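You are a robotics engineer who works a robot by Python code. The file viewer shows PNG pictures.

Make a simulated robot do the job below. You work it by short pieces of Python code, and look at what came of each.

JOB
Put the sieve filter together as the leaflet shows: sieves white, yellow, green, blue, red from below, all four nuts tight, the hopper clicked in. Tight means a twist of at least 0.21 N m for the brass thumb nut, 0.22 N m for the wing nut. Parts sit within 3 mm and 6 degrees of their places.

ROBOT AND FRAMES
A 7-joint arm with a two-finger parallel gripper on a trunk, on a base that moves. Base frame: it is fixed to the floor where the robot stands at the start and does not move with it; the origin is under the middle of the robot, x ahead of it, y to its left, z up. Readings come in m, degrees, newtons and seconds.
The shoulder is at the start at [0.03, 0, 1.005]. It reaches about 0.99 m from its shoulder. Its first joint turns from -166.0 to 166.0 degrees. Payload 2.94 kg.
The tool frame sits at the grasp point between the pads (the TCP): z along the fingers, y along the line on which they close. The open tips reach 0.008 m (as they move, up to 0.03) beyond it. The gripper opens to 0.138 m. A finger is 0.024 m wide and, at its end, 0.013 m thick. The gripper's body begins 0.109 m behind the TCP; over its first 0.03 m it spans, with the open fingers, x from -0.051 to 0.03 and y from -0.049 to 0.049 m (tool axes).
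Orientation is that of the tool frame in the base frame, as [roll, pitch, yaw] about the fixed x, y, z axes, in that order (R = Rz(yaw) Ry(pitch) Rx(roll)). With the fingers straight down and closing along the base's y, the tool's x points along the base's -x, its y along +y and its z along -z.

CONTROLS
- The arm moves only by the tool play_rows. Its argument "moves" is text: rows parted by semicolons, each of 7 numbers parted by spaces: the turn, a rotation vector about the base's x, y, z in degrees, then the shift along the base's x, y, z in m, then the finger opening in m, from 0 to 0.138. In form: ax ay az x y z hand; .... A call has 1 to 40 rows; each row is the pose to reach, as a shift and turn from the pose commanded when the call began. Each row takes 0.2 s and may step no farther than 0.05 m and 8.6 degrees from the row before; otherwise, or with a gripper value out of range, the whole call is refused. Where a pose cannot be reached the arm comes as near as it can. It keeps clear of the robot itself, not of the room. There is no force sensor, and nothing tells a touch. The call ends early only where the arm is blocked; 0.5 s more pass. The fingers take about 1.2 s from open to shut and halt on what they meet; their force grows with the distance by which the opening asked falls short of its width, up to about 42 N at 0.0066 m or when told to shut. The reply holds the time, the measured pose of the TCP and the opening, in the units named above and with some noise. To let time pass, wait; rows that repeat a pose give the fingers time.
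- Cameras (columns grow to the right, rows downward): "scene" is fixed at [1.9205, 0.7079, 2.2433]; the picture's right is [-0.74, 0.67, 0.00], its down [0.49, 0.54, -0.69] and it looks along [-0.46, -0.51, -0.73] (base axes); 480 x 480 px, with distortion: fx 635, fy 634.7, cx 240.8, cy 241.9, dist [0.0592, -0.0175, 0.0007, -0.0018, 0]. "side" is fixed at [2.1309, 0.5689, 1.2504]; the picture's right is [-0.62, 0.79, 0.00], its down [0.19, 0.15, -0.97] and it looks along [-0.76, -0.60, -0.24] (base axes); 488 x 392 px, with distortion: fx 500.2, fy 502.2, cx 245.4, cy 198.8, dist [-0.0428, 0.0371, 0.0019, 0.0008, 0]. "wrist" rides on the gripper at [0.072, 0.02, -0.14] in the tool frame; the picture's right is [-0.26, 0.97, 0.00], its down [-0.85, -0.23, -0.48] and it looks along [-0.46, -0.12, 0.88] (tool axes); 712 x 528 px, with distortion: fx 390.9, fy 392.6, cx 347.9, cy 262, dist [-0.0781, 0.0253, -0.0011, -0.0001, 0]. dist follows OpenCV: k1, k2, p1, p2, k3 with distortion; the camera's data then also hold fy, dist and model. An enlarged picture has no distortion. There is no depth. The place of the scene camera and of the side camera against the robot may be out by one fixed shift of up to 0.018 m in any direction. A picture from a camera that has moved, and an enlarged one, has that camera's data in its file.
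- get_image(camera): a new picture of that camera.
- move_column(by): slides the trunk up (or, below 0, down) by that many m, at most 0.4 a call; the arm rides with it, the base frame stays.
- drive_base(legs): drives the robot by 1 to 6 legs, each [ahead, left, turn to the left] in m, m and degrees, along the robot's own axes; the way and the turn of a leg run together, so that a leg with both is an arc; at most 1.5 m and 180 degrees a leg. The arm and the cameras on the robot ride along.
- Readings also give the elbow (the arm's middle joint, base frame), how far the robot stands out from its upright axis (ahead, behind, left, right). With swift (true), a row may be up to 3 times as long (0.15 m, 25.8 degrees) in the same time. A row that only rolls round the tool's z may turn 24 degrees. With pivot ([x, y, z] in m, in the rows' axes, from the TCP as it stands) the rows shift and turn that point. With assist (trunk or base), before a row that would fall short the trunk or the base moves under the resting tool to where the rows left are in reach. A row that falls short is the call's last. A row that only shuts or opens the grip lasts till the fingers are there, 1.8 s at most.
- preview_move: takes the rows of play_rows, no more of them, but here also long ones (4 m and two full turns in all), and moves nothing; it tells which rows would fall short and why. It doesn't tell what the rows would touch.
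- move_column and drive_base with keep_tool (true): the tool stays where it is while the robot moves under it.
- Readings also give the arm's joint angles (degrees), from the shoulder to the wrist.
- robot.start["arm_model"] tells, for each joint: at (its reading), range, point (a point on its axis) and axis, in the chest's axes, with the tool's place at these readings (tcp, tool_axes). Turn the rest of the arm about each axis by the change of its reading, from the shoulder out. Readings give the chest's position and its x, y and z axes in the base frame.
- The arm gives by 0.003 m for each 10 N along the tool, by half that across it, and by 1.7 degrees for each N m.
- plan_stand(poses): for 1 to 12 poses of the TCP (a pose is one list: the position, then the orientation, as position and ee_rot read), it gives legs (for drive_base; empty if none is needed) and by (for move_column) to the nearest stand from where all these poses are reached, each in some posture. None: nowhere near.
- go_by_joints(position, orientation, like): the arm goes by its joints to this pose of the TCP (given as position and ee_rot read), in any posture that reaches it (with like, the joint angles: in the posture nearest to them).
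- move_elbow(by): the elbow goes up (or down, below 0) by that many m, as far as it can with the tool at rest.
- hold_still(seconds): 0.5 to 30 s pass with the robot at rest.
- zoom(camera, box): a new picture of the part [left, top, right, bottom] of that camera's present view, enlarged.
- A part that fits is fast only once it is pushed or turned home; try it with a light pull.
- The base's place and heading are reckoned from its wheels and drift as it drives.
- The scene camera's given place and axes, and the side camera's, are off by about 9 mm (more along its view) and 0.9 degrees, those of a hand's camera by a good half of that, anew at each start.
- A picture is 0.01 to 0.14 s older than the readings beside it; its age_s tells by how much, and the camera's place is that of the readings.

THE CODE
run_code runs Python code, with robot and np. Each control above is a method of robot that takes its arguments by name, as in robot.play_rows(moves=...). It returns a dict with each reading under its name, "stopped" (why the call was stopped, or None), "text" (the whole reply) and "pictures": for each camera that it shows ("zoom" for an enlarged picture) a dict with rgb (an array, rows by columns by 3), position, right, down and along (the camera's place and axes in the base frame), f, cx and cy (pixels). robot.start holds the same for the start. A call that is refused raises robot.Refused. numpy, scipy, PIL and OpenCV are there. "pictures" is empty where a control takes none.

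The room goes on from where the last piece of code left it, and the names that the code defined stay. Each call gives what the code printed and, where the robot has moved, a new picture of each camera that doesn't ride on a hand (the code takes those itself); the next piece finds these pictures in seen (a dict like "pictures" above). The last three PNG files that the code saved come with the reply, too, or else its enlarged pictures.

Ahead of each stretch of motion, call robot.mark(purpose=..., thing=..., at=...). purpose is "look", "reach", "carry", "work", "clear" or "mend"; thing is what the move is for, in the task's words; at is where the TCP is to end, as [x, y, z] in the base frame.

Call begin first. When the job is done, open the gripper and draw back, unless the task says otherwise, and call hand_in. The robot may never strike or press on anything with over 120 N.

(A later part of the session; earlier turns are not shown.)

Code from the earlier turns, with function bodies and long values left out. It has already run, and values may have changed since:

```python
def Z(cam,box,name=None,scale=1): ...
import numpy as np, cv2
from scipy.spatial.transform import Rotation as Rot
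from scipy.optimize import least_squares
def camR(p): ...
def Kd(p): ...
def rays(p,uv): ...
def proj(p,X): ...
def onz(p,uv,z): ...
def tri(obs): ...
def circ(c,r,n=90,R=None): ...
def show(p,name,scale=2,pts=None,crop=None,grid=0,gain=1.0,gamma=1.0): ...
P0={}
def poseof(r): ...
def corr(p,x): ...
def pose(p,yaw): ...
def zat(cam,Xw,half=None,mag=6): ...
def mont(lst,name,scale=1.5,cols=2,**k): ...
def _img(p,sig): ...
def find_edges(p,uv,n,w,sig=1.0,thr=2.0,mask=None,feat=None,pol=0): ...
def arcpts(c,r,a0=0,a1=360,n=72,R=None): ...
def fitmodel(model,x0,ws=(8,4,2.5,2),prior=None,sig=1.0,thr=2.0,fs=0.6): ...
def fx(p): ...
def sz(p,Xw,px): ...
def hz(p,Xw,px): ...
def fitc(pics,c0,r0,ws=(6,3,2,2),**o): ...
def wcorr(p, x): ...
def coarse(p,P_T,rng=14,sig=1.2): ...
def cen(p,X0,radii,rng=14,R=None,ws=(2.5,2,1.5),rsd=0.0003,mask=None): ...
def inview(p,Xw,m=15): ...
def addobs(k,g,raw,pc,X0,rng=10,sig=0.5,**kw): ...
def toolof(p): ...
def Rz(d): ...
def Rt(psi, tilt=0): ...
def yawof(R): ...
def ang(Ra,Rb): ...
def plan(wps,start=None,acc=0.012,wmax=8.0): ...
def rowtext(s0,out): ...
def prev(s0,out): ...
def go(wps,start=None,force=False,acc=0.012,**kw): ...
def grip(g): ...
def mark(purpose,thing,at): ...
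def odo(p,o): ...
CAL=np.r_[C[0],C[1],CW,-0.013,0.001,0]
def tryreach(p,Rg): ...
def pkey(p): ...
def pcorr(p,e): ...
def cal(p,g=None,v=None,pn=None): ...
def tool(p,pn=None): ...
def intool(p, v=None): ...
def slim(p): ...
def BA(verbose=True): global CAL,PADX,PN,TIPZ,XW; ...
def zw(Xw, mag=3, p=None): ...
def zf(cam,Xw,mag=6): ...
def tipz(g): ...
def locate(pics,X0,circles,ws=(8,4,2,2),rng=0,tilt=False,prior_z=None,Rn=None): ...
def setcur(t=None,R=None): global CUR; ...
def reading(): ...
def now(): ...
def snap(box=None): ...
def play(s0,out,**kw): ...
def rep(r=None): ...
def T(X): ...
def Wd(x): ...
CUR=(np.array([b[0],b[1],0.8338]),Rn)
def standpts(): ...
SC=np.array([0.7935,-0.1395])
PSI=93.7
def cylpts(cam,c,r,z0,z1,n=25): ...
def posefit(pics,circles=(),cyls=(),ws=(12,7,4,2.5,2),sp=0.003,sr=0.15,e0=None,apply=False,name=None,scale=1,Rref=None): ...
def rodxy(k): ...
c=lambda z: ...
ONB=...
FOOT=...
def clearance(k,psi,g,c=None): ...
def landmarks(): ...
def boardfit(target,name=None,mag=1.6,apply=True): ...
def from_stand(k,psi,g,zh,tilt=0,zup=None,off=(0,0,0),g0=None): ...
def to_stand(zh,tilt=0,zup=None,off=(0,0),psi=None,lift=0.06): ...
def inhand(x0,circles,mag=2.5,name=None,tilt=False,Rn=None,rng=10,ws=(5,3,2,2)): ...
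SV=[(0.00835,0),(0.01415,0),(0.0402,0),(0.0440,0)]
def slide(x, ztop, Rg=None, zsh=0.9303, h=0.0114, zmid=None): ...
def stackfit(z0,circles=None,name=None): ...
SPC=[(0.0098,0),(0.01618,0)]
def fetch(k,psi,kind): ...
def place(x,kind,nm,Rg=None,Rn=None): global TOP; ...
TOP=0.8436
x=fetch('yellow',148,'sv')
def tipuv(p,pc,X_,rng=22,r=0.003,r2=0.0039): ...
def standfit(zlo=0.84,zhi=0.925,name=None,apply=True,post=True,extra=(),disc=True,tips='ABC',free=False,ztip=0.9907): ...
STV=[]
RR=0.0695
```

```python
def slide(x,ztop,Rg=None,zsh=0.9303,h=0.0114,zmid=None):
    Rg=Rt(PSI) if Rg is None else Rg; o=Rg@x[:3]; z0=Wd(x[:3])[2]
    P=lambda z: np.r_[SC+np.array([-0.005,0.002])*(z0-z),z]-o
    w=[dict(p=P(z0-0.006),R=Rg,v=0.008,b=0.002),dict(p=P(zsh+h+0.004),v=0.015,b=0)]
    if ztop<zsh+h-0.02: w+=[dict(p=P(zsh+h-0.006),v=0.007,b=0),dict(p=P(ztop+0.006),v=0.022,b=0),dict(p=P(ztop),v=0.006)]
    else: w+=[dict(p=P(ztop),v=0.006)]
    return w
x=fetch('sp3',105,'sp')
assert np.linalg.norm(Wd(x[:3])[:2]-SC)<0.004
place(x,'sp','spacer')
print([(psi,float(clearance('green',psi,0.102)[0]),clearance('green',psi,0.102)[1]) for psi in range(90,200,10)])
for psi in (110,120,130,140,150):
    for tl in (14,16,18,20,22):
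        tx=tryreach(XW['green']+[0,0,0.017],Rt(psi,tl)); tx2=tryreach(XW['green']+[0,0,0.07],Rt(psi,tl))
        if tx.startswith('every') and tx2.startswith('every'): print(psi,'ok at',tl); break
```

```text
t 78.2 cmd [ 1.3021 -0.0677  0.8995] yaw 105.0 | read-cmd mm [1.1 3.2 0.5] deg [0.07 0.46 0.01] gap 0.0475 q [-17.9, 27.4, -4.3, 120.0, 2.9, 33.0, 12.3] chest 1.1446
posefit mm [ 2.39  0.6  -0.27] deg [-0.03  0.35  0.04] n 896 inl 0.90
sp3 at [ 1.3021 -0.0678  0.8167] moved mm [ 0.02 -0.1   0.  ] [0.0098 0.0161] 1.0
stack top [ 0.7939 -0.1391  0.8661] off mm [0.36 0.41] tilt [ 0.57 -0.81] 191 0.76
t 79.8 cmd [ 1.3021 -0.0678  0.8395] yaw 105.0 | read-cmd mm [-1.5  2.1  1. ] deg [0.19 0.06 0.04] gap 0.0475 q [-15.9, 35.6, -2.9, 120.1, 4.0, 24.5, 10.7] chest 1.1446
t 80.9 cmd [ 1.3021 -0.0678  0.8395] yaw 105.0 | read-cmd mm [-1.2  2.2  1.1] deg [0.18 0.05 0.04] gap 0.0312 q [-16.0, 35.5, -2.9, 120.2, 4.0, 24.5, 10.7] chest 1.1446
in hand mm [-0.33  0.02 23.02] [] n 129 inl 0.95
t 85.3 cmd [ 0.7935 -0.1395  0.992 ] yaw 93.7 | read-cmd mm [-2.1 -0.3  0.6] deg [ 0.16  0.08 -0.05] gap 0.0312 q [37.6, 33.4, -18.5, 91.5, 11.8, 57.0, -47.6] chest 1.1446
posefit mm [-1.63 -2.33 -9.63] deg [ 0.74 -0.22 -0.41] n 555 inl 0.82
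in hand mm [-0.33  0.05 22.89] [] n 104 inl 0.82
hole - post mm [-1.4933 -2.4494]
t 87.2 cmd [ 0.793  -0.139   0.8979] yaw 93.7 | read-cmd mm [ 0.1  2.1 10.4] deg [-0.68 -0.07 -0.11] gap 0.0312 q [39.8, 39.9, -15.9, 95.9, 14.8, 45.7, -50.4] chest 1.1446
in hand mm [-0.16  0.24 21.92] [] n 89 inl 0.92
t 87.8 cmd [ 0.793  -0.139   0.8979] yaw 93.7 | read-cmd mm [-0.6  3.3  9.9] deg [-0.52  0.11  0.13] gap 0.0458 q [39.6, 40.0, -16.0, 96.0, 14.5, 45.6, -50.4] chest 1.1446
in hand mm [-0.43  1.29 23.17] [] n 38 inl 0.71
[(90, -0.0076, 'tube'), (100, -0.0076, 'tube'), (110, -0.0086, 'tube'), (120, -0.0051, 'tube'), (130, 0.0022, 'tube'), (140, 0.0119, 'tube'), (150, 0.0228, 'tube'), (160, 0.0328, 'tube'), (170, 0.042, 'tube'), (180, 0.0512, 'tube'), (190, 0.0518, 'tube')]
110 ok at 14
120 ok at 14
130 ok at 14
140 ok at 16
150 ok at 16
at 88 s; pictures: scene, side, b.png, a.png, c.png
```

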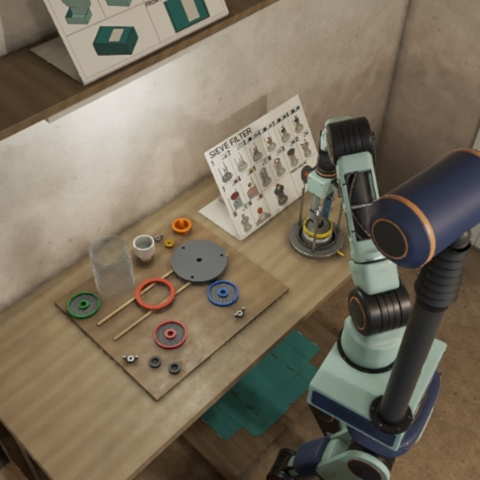

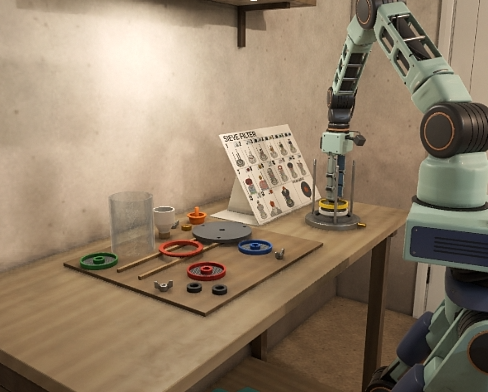

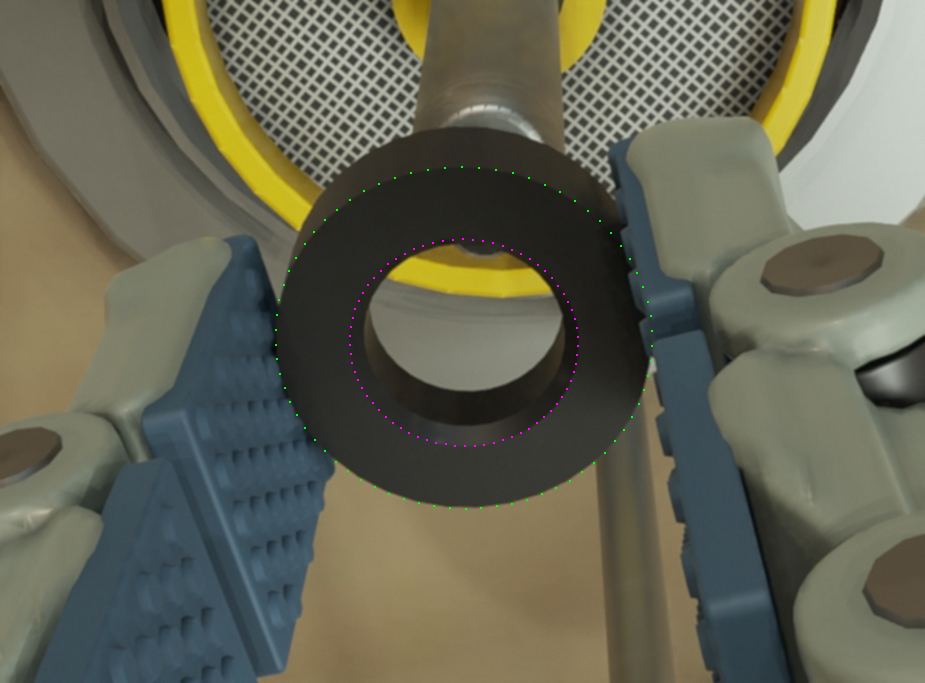

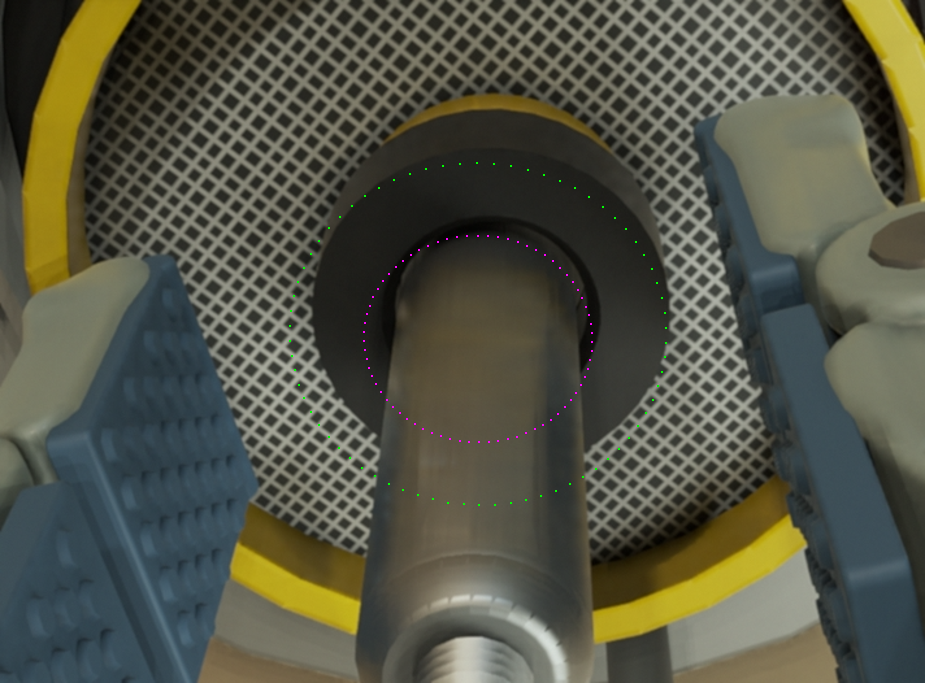

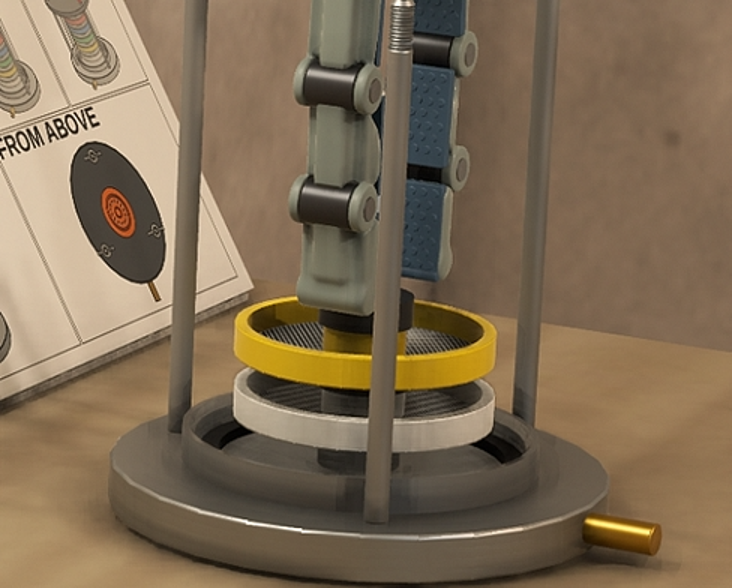

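```python
setcur(CUR[0]+[0,0.0005,0.009],Rot.from_rotvec(np.radians([-0.55,0.05,0.05])).as_matrix()@CUR[1])
res=posefit([snap()],circles=[(c(0.8163),0.0844,PSI-70,PSI+70),(c(0.8285),0.0603,PSI-50,PSI+50)],cyls=[(rodxy(k),0.00395,0.83,0.95) for k in 'BC']+[(SC,0.0075,0.885,0.925)],ws=(6,4,2.5,2),Rref=reading()[1],sr=0.1,sp=0.001,name='a.png',apply=True)
def standfit(zlo=0.84,zhi=0.925,name=None,apply=True,post=True,extra=(),disc=True,tips='ABC',ztip=0.9907,lim=0.004):
    w=snap(); tr,Rr=reading(); rr=np.radians(ang(CUR[1],Rr))
    e0=np.r_[0.5*(tr-CUR[0]-[0,0.002,0.001]),rr]; ob=[]
    for k in tips:
        X_=np.r_[rodxy(k),ztip]
        if inview(cal(w),X_,10):
            q=zw(X_,4,w); pc=wcorr(pcorr(q,e0),CAL[12:18]); u,i=tipuv(q,pc,X_,rng=45)
            if i['inl']>0.75 and i['n']>30: ob.append((k,q,u,X_))
    assert len(ob)>=2,'tips not found'
    f=lambda e:np.r_[np.concatenate([(proj(wcorr(pcorr(q,e),CAL[12:18]),X_)[0]-u)/1.5 for k,q,u,X_ in ob]),(e[:3]-e0[:3])/0.002,(e[3:]-rr)/np.radians(0.15)]
    s=least_squares(f,e0); e=s.x; res=toolof(pcorr(w,e))
    print('tips',[o[0] for o in ob],'mm',np.round(e[:3]*1e3,2),'deg',np.round(np.degrees(e[3:]),2),'res',np.round(s.fun[:2*len(ob)]*1.5,1))
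    if name: mont([show(wcorr(pcorr(q,e),CAL[12:18]),None,0.7,pts=[circ(X_,0.003,40),u[None]]) for k,q,u,X_ in ob]+[show(w,None,0.7)],name)
    assert np.abs(s.fun[:2*len(ob)]).max()<3 and np.abs(e[:3]).max()<lim,'bad fit'
    if disc:
        r2=posefit([w],circles=[(c(0.8163),0.0844,PSI-70,PSI+70),(c(0.8285),0.0603,PSI-50,PSI+50)],cyls=[(rodxy(k),0.00395,0.83,0.97) for k in 'BC'],ws=(2.5,2,2),Rref=res[1],sr=0.1,e0=e)
    STV.append((ob,e,Rr))
    if apply: setcur(res[0],Rot.from_rotvec(0.8*np.radians(ang(CUR[1],res[1]))).as_matrix()@CUR[1])
    return res
print(CUR[0],reading()[0])
```

```text
posefit mm [-0.49  1.02  1.68] deg [-0.28  0.04 -0.66] n 328 inl 0.93
[ 0.7925 -0.1375  0.9086] [ 0.7924 -0.1357  0.9078]
at 88 s; pictures: a.png
```

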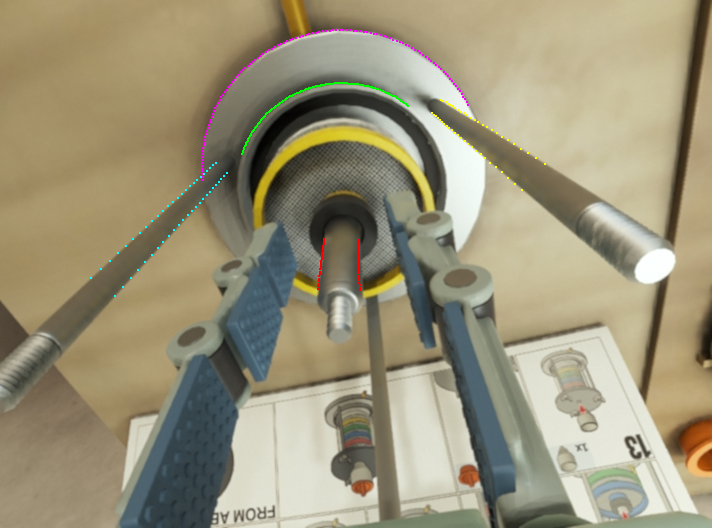

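```python
def standpose(ps,name=None,zr=(0.835,0.97)):
    def m(x):
        out=[]
        for p in ps:
            cc=SC0+x[:2]
            for a in (180,60,-60):
                th=np.radians(93.7+a+x[2]); out.append((p,*cylpts(p['position'],cc+RR*np.array([np.cos(th),np.sin(th)]),0.00395,*zr,n=40)))
            out.append((p,*arcpts(np.r_[cc,0.8163],0.0846,-50,130,n=60)))
        return out
    x,i=fitmodel(m,[*(SC-SC0),PSI-93.7],(4,3,2,1.5))
    if name: mont([show(p,None,1.5,pts=[it[1] for it in m(x) if it[0] is p]) for p in ps],name)
    return x,i
SC0=SC.copy()
ref,i=standpose([cal(P0['si_stand']),cal(P0['sc_stand'])]); print(ref*[1e3,1e3,1],i['inl'])
def standcheck(name=None,**k):
    x,i=standpose([cal(Z('side',[285,153,385,233])),cal(Z('scene',[278,183,358,263]))],name,**k); print('stand moved mm,mm,deg',np.round((x-ref)*[1e3,1e3,1],2),round(i['inl'],2),i['n']); return x-ref
standcheck('a.png')
```

```text
[-1.3214 -0.2278  0.2235] 0.9287211740041929
stand moved mm,mm,deg [ 0.62  0.43 -0.05] 0.91 478
at 88 s; pictures: a.png
```

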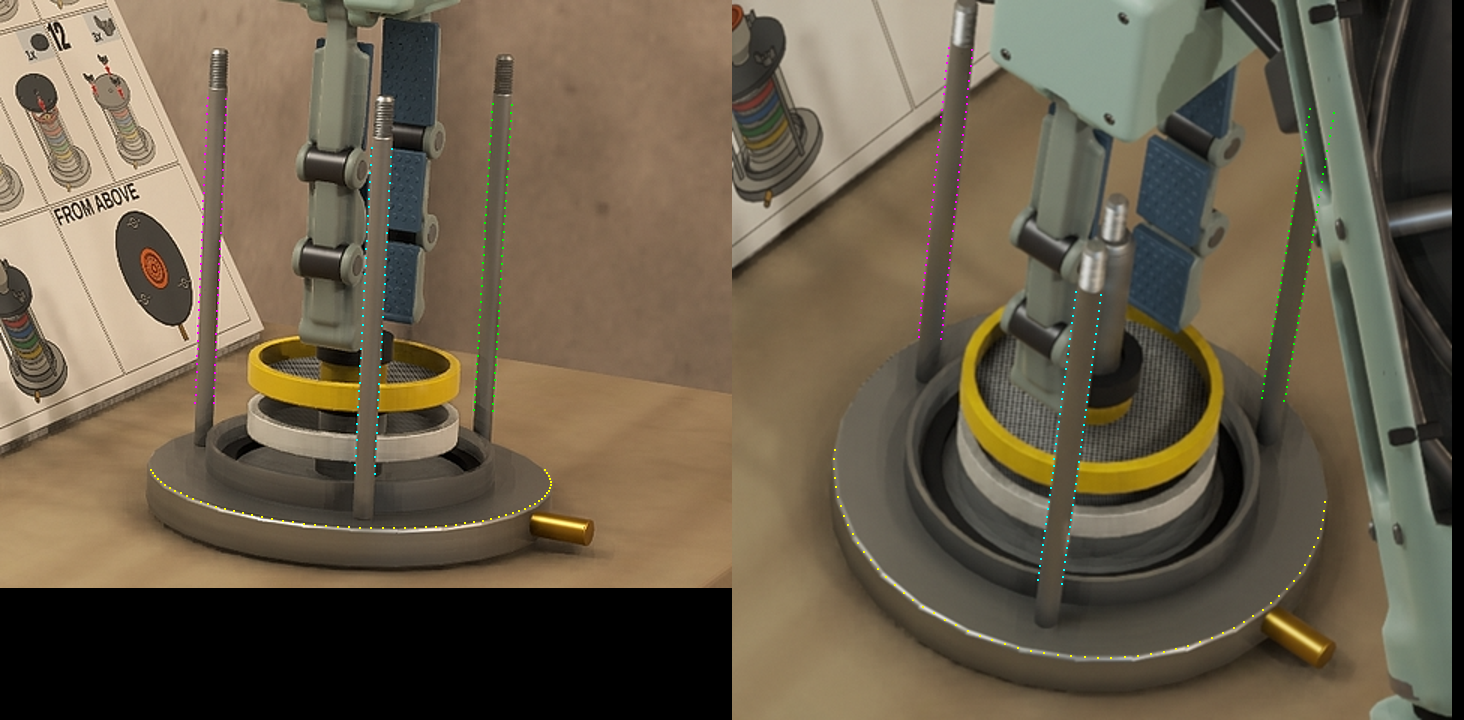

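```python
src=r'''
def box(x0,x1,y0,y1,z0,z1,s=0.005):
    g=[np.linspace(a,b,max(2,int(abs(b-a)/s)+1)) for a,b in((x0,x1),(y0,y1),(z0,z1))]
    P=np.array(np.meshgrid(*g)).reshape(3,-1).T
    m=np.zeros(len(P),bool)
    for i in range(3): m|=(P[:,i]==g[i][0])|(P[:,i]==g[i][-1])
    return P[m]
def handpts(g):
    tz=tipz(g); parts={}
    for s,n in((1,'+'),(-1,'-')):
        f=[box(-.012,.012,g/2,g/2+.0135,tz-.07,tz,0.003)]
        for zk in (tz-.037,tz-.076):
            a=np.linspace(0,2*np.pi,16); f+=[np.c_[np.full(16,x),g/2+.015+.0095*np.cos(a),zk+.0095*np.sin(a)] for x in(-.016,0,.016)]
        k=np.array([0,g/2+.015,tz-.076]); pv=np.array([0,.036,-.108])
        for u in np.linspace(0,1,10):
            f.append(k+(pv-k)*u+np.array([[x,y,0] for x in(-.012,.012) for y in(-.014,.008)]))
        parts['finger'+n]=np.vstack(f)*[1,s,1]
    parts['body']=box(-.03,.03,-.049,.049,-.175,-.109)
    parts['backcam']=box(-.052,-.03,-.02,.02,-.16,-.112)
    parts['cam']=np.vstack([box(.055,.1,.0,.042,-.178,-.135),box(.03,.06,.0,.025,-.172,-.155)])
    a=np.linspace(0,2*np.pi,24)
    parts['wrist']=np.vstack([np.c_[r*np.cos(a),r*np.sin(a),np.full(24,z)] for z,r in((-.18,.034),(-.2,.034),(-.21,.04),(-.24,.042),(-.272,.055),(-.3,.052),(-.32,.03))])
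    return parts
def dcyl(P,cxy,r,z0,z1):
    dr=np.linalg.norm(P[:,:2]-cxy[:2],axis=1)-r; dz=np.maximum(z0-P[:,2],P[:,2]-z1)
    return np.where((dr>0)&(dz>0),np.hypot(dr,dz),np.maximum(dr,dz))
def obstacles(skip=()):
    O={}
    for k in ONB:
        if k in skip: continue
        z1={'tube':0.952,'hop':0.888,'basket':0.835}.get(k,0.829 if k[:2]=='wn' else XW[k][2]); O[k]=(XW[k],FOOT[k],0.8,z1)
    if 'basket' in ONB and 'basket' not in skip: O['knob']=(XW['basket'],0.007,0.8,0.857)
    for k in 'ABC':
        if 'rod'+k not in skip: O['rod'+k]=(rodxy(k),0.004,0.8,0.991)
    return O
def handclear(t,R,g,skip=(),extra=None):
    O=obstacles(skip); O.update(extra or {}); best=(9,)
    for n,P in handpts(g).items():
        Pw=P@R.T+t
        for k,o in O.items():
            d=dcyl(Pw,np.array(o[0]),*o[1:]).min()
            if d<best[0]: best=(round(float(d),4),n,k)
    return best
def pathclear(out,skip=(),extra=None):
    return min(handclear(x,R,g,skip,extra)+(i,) for i,(x,R,g) in enumerate(out))
'''
open('lib11.py','w').write(src); exec(src)
g=XW['green']
def greenpose(psi,tl,X_):
    R=Rt(psi,tl); 
    # pad point x=+5 mm at the tip goes to the hub's axis; lowest corner 1.4 mm over the mesh
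    t=np.r_[X_[:2],0.8106+0.007*np.sin(np.radians(tl))]-R@[0.004,0,tipz(0.028)]
    return t,R
for psi in (70,80,85,90,95,100):
    for tl in (13,15,17,19,21,23):
        t,R=greenpose(psi,tl,g)
        tx=tryreach(t,R); tx2=tryreach(t+[0,0,0.04],R)
        if tx.startswith('every') and tx2.startswith('every'): print(psi,tl,t,handclear(t,R,0.040,skip=['green']),'wrist dist',np.linalg.norm(t-0.272*R[:,2]-[1.0996,0.2928,1.146])); break
```

```text
70 23 [ 1.4785 -0.3835  0.8421] (0.0171, 'finger-', 'tube') wrist dist 0.7124214597361349
80 19 [ 1.4768 -0.3852  0.8422] (0.0132, 'finger-', 'tube') wrist dist 0.7108148783578432
85 17 [ 1.4762 -0.3861  0.8421] (0.0125, 'finger-', 'tube') wrist dist 0.7131791186967305
90 17 [ 1.4758 -0.3861  0.8421] (0.0113, 'body', 'tube') wrist dist 0.7089813198922502
95 17 [ 1.4753 -0.3861  0.8421] (0.0098, 'body', 'tube') wrist dist 0.7053810788382404
100 15 [ 1.4751 -0.3872  0.842 ] (0.0085, 'body', 'tube') wrist dist 0.7117358857130078
at 88 s; pictures: scene, side
```

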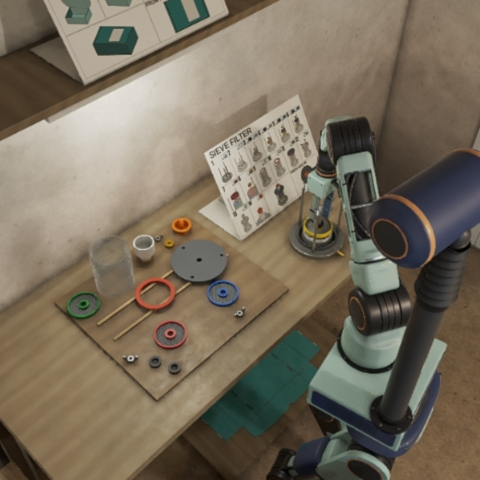

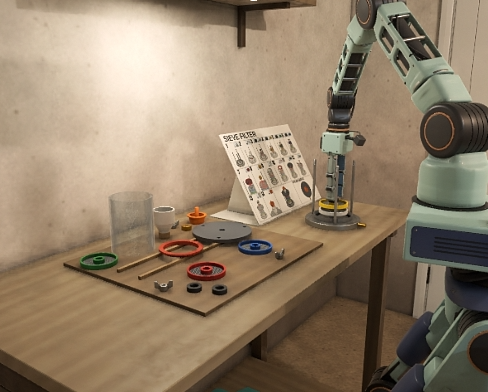

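```python
ps=[cal(zf('side',[1.3625,-0.4015,0.88],4)),cal(zf('scene',[1.3625,-0.4015,0.88],6))]
def m(x):
    out=[]
    for p in ps:
        out.append((p,*cylpts(p['position'],x[:2],x[3],0.815,0.945,40))); out.append((p,*arcpts(x[:3],x[3],n=90)))
    return out
xt,i=fitmodel(m,[1.3625,-0.4015,0.951,0.0555],(8,5,3,2)); print(xt,i['inl'],i['n'])
mont([show(p,None,1.5,pts=[it[1] for it in m(xt) if it[0] is p]) for p in ps],'a.png')
XW['tube']=xt[:3]
tg,Rg=greenpose(90,20,XW['green'])
t,R=now()
wps=[dict(p=[t[0],t[1],1.047],v=0.036,b=0.022),dict(p=[0.92,-0.15,1.045],g=0.040,gat=0.5,R=Rt(PSI,3),b=0.06),dict(p=[1.475,-0.25,0.97],R=Rg,b=0.09),dict(p=tg+[0.004,0.025,0.05],b=0.02),dict(p=tg+[0.002,0.004,0.04])]
s0,out=plan(wps); print(len(out),pathclear(out[3:],skip=['green']),prev(s0,out))
```

```text
[ 1.361  -0.4042  0.9479  0.0553] 0.9222972972972973 296
27 (0.0171, 'finger-', 'tube', 23) every row is in reach
at 88 s; pictures: scene, side, a.png
```

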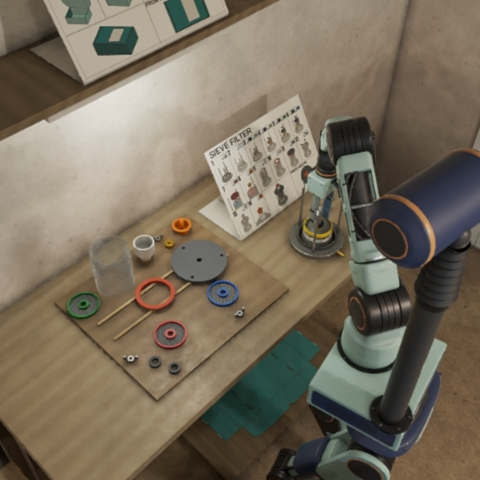

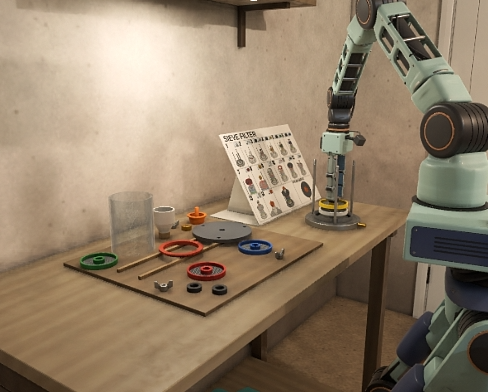

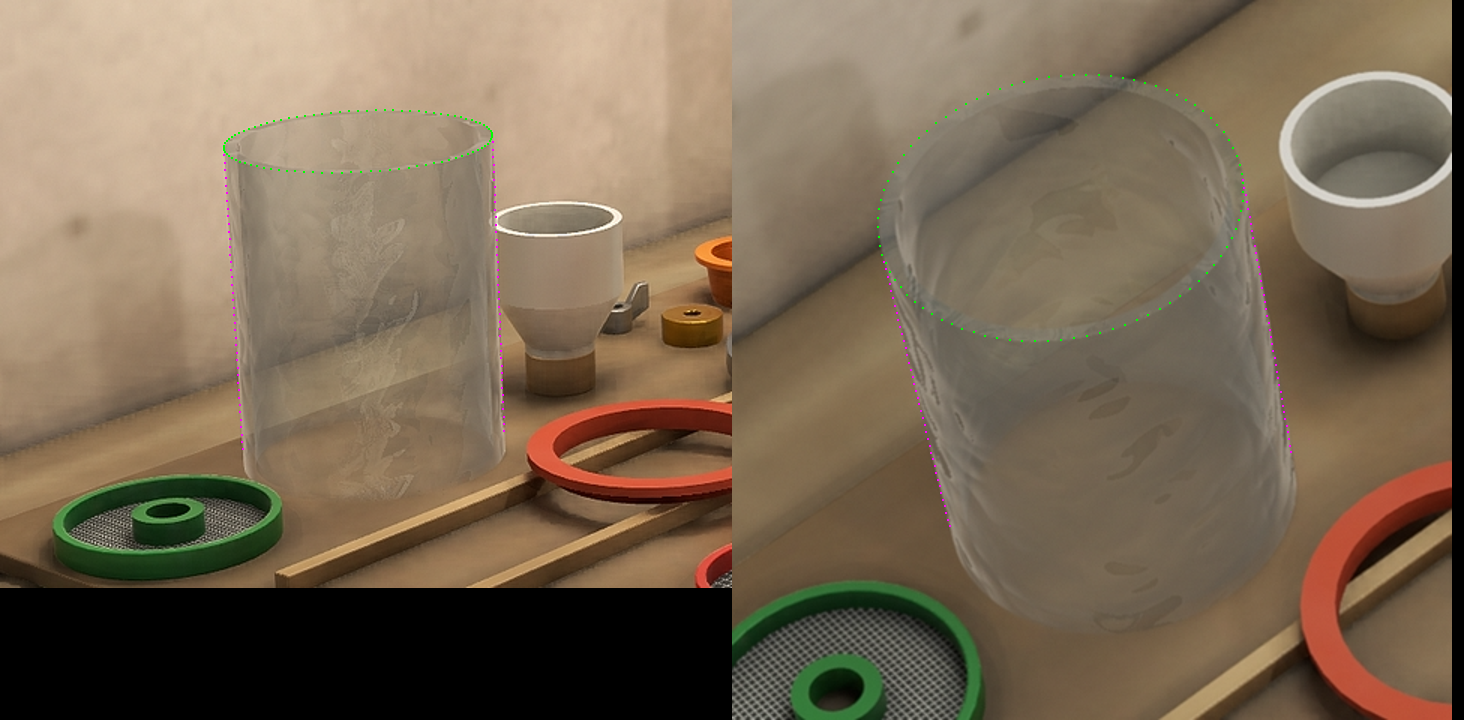

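```python
mark('reach','green sieve',tg)
go(wps)
w=snap(); p=zw(XW['green'],2.2,w)
xg,i=locate(cal(p),XW['green'],SV,ws=(5,3,2,2),rng=25); print('green seen at',xg,(xg-XW['green'])*1e3,i['inl'],i['n'])
show(cal(p),'a.png',1.3,pts=i['pts']); show(cal(w),'b.png',1.3,pts=[circ(XW['tube'],0.0553),circ([1.361,-0.4042,0.807],0.0553)])
stackfit(0.8656); show(zf('side',[1.45,-0.39,0.89],3),'c.png',1.8)
```

```text
t 93.7 cmd [ 1.4778 -0.3806  0.8822] yaw 90.0 | read-cmd mm [0.1 1.7 0.8] deg [0.33 0.27 0.66] gap 0.0395 q [-20.8, 72.1, -10.5, 38.1, -1.3, 53.8, 34.6] chest 1.1445
green seen at [ 1.4733 -0.3887  0.8196] [-2.4956  2.1936  0.6793] 0.79 200
stack top [ 0.7938 -0.1387  0.8655] off mm [0.33 0.77] tilt [-0.03 -0.08] 266 0.88
at 94 s; pictures: scene, side, a.png, b.png, c.png
```

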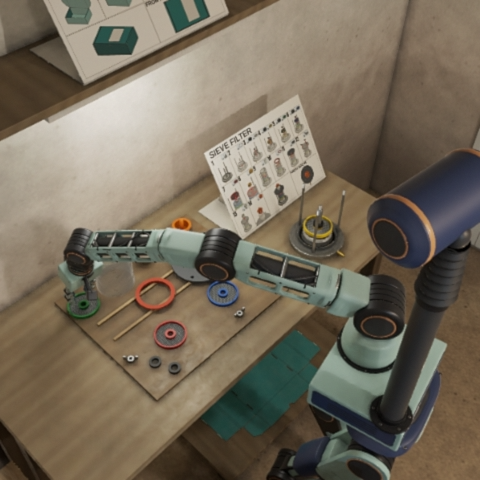

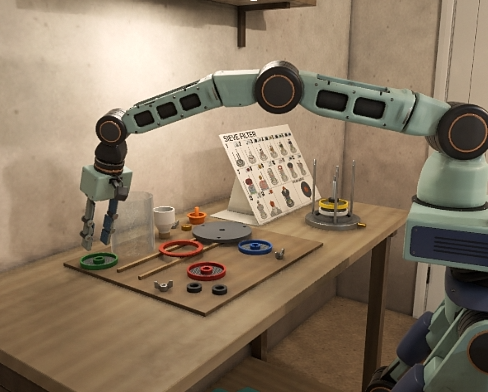

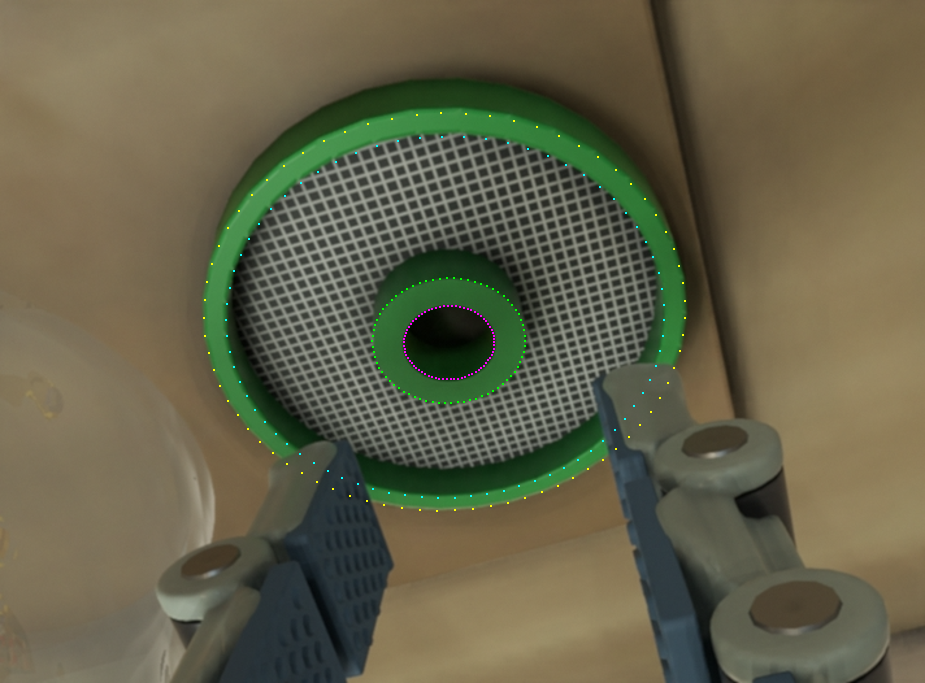

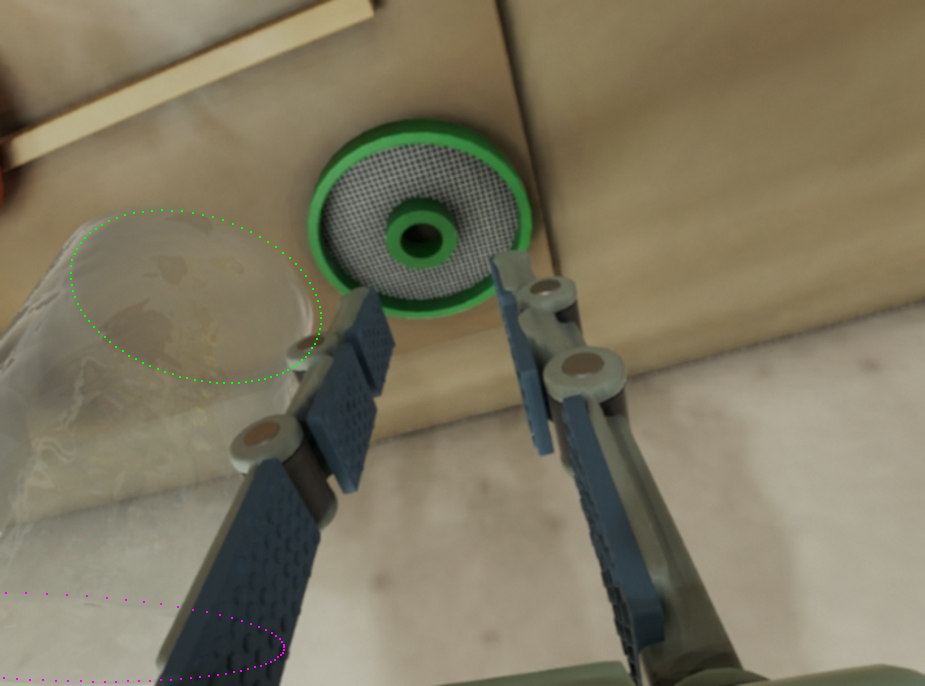

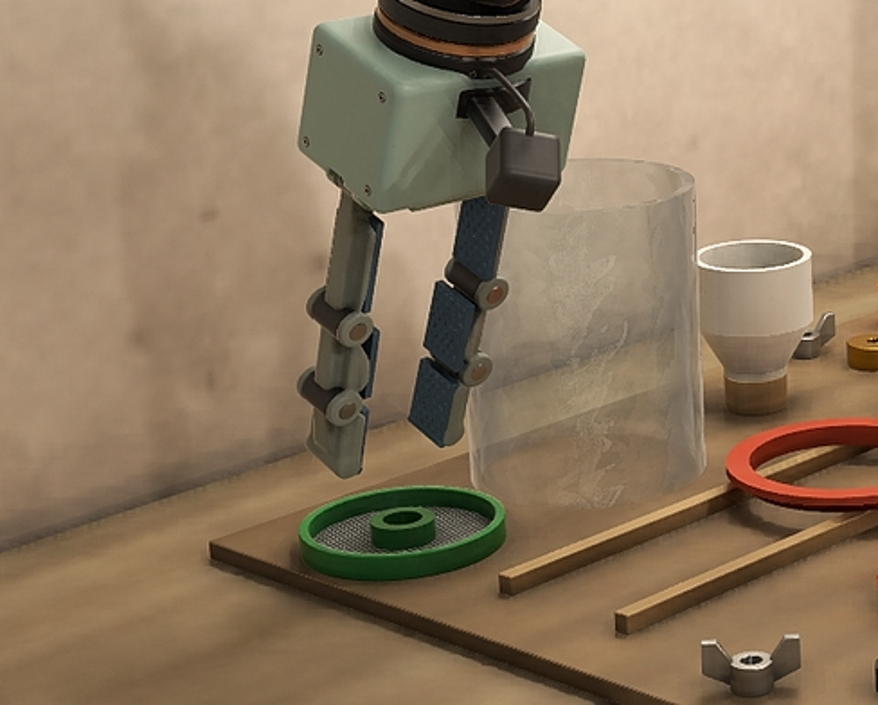

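```python
def fixR(f=0.8): setcur(None,Rot.from_rotvec(f*np.radians(ang(CUR[1],reading()[1]))).as_matrix()@CUR[1])
def relocal(Xw,circles,mag=2.2,name=None,rng=25,prior_z=None,lim=0.005):
    p=zw(Xw,mag); xg,i=locate(cal(p),Xw,circles,ws=(5,3,2,2),rng=rng,prior_z=prior_z); d=Xw-xg
    print('hand correction mm',np.round(d*1e3,2),'inl %.2f'%i['inl'],i['n'])
    if name: show(cal(p),name,1.3,pts=i['pts'])
    assert np.abs(d).max()<lim and i['inl']>0.6
    setcur(CUR[0]+d)
fixR(); relocal(XW['green'],SV)
go([dict(p=tg+[0,0,0.018],R=Rg,v=0.015,b=0.005),dict(p=tg,v=0.008)])
Rn=Rg.T@Rz(0)
x0=T(XW['green']); print(x0)
x=inhand(x0,SV,2.2,'a.png',tilt=True,Rn=Rn)
show(zf('side',XW['green'],6),'c.png',1.8)
```

```text
hand correction mm [ 2.72 -2.28 -0.49] inl 0.85 178
t 94.9 cmd [ 1.4758 -0.3846  0.8422] yaw 90.0 | read-cmd mm [-1.8  3.9  0.3] deg [0.35 0.28 0.16] gap 0.0395 q [-20.5, 75.6, -10.6, 37.4, -1.2, 51.0, 35.4] chest 1.1446
[0.002  0.     0.0241]
in hand mm [ 2.46  0.25 22.03] [-0.05  1.65] n 175 inl 0.79
at 95 s; pictures: scene, side, a.png, c.png
```

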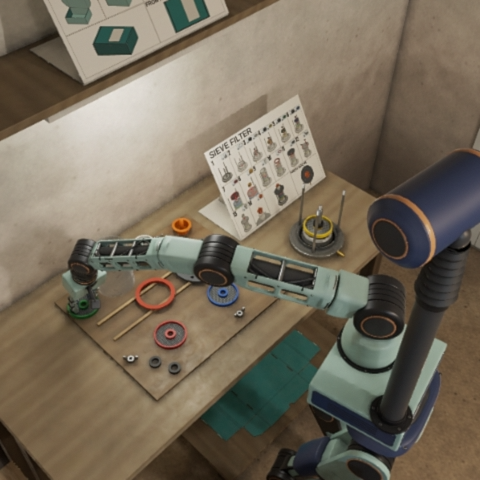

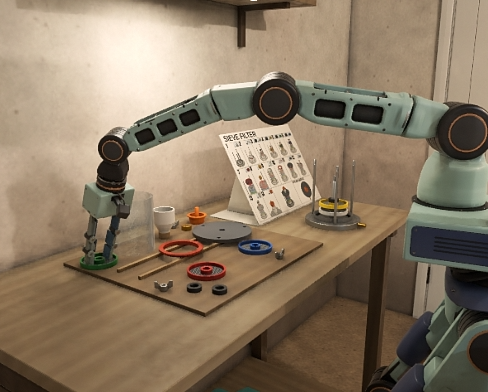

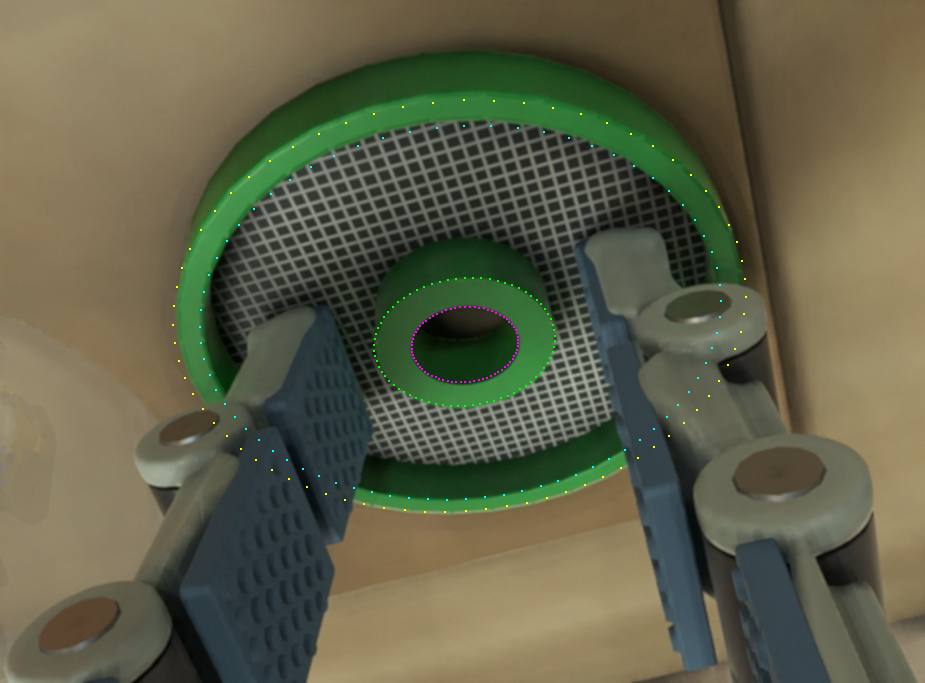

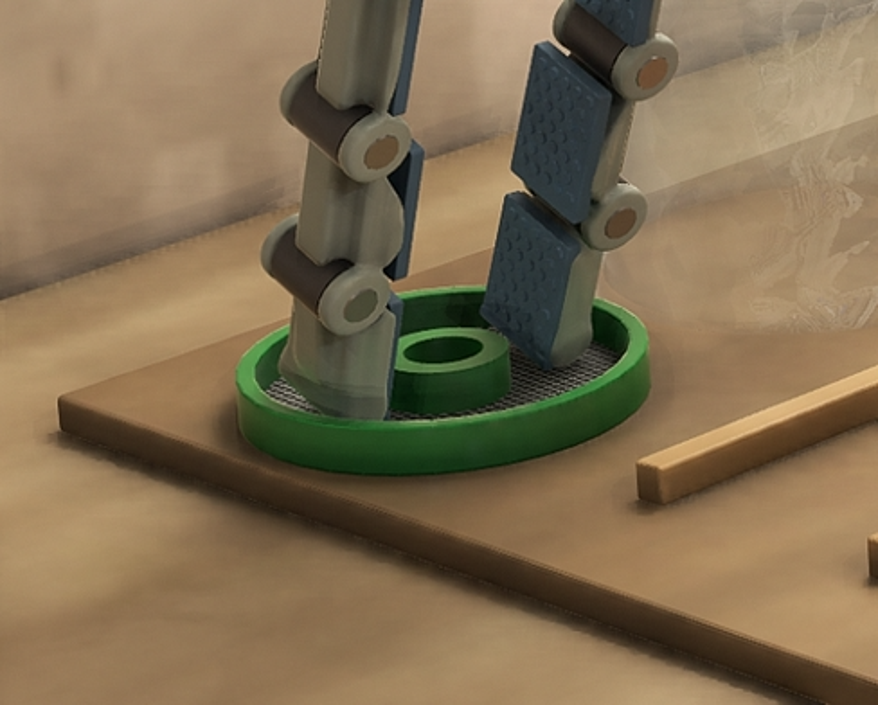

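```python
p=zw(XW['green'],2.2); pc=cal(p)
m=lambda x:[(pc,*arcpts(x[:3],0.00835)),(pc,*arcpts(x[:3],0.01415)),(pc,*arcpts(x[:3]+[0,0,x[3]],x[4],-110,160)),(pc,*arcpts(x[:3]+[0,0,x[3]],x[5],-110,160))]
xx,i=fitmodel(m,np.r_[Wd(x[:3]),-0.001,0.0402,0.044],(4,3,2,2),prior=lambda x:[(x[2]-0.8189)/0.001]); print(xx,i['inl'])
grip(0.023)
SV=[(0.00835,0),(0.01415,0)]+[(xx[4],-xx[3]),(xx[5],-xx[3])]   # dz along tool z for a hand pointing down
SVW=[(0.00835,0),(0.01415,0)]+[(xx[4],xx[3]),(xx[5],xx[3])]
x=inhand(x[:3],SVW,2.2,'a.png',tilt=True,Rn=Rn)
```

```text
[ 1.4761 -0.3896  0.8212 -0.0013  0.0396  0.0437] 0.8348623853211009
t 96.0 cmd [ 1.4758 -0.3846  0.8422] yaw 90.0 | read-cmd mm [-2.1  4.7  1.8] deg [-0.04 -0.06  0.15] gap 0.028 q [-20.6, 74.9, -10.6, 39.0, -1.2, 49.7, 35.5] chest 1.1445
in hand mm [ 2.59  0.42 21.48] [0.38 0.46] n 208 inl 0.84
at 96 s; pictures: scene, side, a.png
```

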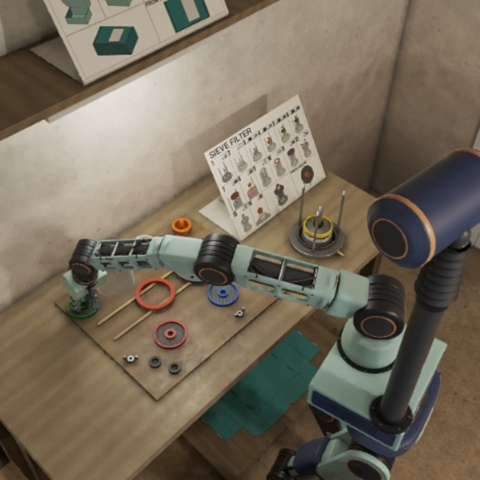

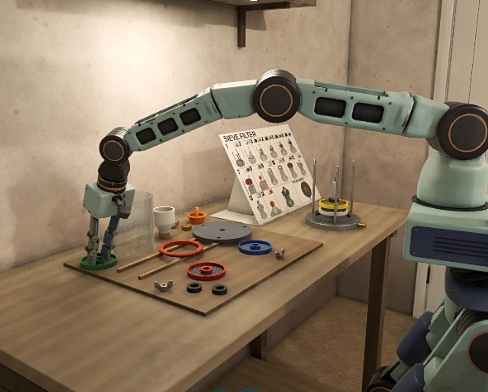

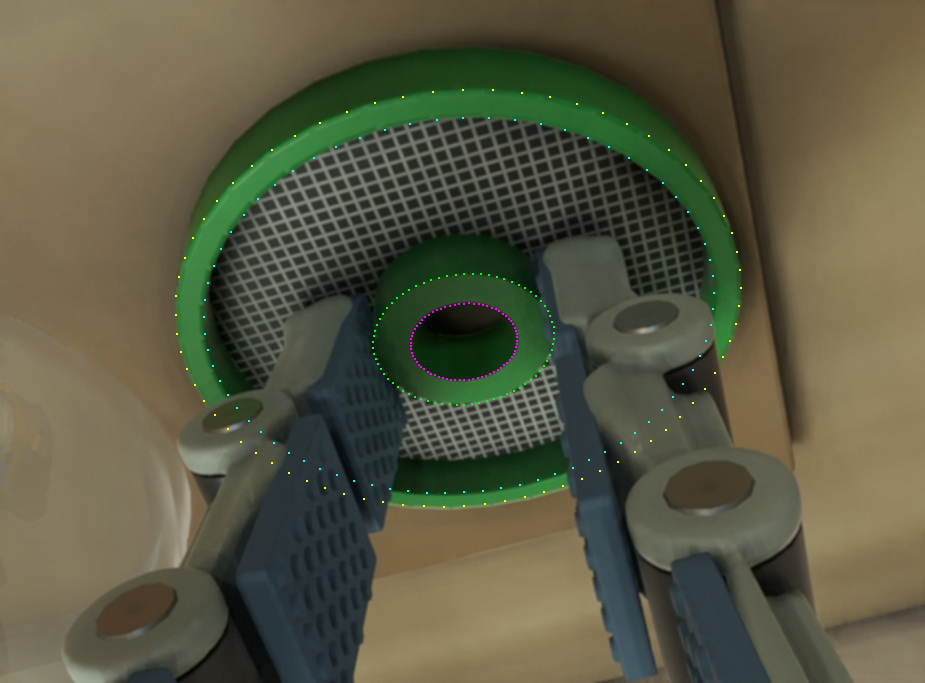

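```python
ONB.discard('green')
Rs=Rt(PSI,20); o=Rs@x[:3]; t,R=now()
hov=np.r_[SC,0.971]-o
wps=[dict(p=t+[0.002,0.004,0.035],v=0.02,b=0.02),dict(p=[1.478,-0.28,0.93],v=0.036,b=0.06),dict(p=[1.25,-0.16,1.03],b=0.12),dict(p=[0.93,hov[1],1.055],R=Rs,b=0.06),dict(p=[hov[0],hov[1],1.055],b=0.022),dict(p=hov,v=0.025)]
s0,out=plan(wps); print(pathclear(out),min(dcyl(circ(a+b@x[:3]-[0,0,0.012],0.044),XW['tube'],0.0553,0.8,0.948).min() for a,b,_ in out))
mark('carry','green sieve',np.r_[SC,0.888]-o)
go(wps)
standfit(name='a.png')
x=inhand(x[:3],SVW,2.2,'b.png',tilt=True,Rn=Rn)
print('hole - post mm',(Wd(x[:3])[:2]-SC)*1e3)
```

```text
(0.0208, 'body', 'tube', 0) 0.017520334373686497
t 101.9 cmd [ 0.7928 -0.1346  0.9921] yaw 93.7 | read-cmd mm [-2.1  3.8  0.8] deg [0.03 0.33 0.1 ] gap 0.028 q [35.6, 26.2, -28.9, 109.0, 42.9, 41.7, -80.0] chest 1.1444
tips ['A', 'B', 'C'] mm [-3.2   2.61  0.45] deg [-1.23  0.47 -0.6 ] res [-11.4  12.3   7.1  -0.9   0.6  -6.7]
Traceback (most recent call last):
  File "code55", line 9, in <module>
    standfit(name='a.png')
    ~~~~~~~~^^^^^^^^^^^^^^
  File "code48", line 17, in standfit
    assert np.abs(s.fun[:2*len(ob)]).max()<3 and np.abs(e[:3]).max()<lim,'bad fit'
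           ^^^^^^^^^^^^^^^^^^^^^^^^^^^^^^^^^^^^^^^^^^^^^^^^^^^^^^^^^^^^^
AssertionError: bad fit
at 102 s; pictures: scene, side, a.png
```

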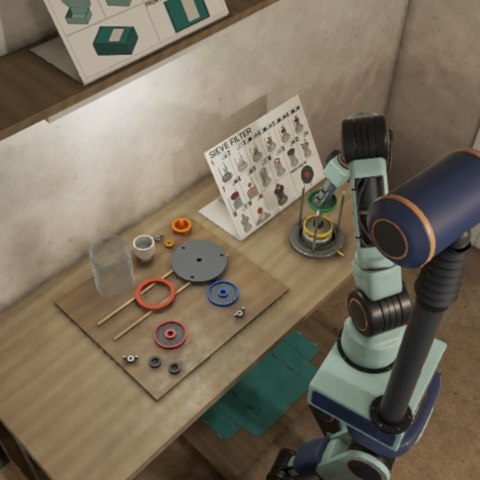

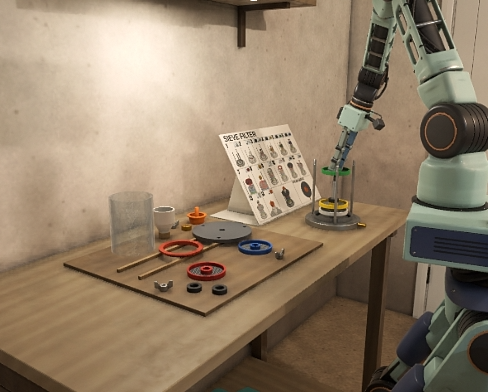

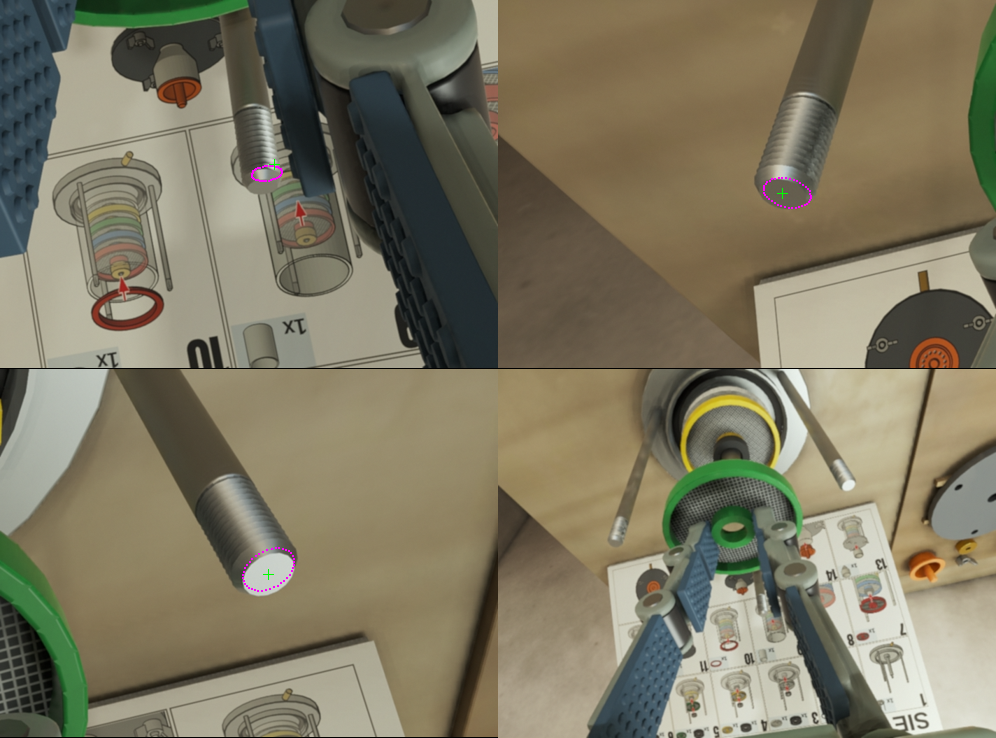

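```python
standfit(name='a.png',tips='BC')
x=inhand(x[:3],SVW,2.2,'b.png',tilt=True,Rn=Rn)
print('hole - post mm',(Wd(x[:3])[:2]-SC)*1e3, Wd(x[:3]))
xs_=stackfit(Wd(x[:3])[2]-0.0013,circles=[(0.0396,0),(0.0437,0)],name='c.png')
```

```text
tips ['B', 'C'] mm [-2.82  2.47 -0.62] deg [0.03 0.29 0.04] res [-0.2 -0.4  0.   0.3]
posefit mm [-2.93  2.81  0.59] deg [-0.45  0.04  0.03] n 180 inl 0.96
in hand mm [ 2.57  0.43 21.48] [0.52 0.09] n 195 inl 0.86
hole - post mm [-2.887   2.4586] [ 0.7906 -0.137   0.9704]
stack top [ 0.791  -0.1376  0.9688] off mm [-2.52  1.87] tilt [-0.41  0.26] 206 0.82
at 102 s; pictures: a.png, b.png, c.png
```

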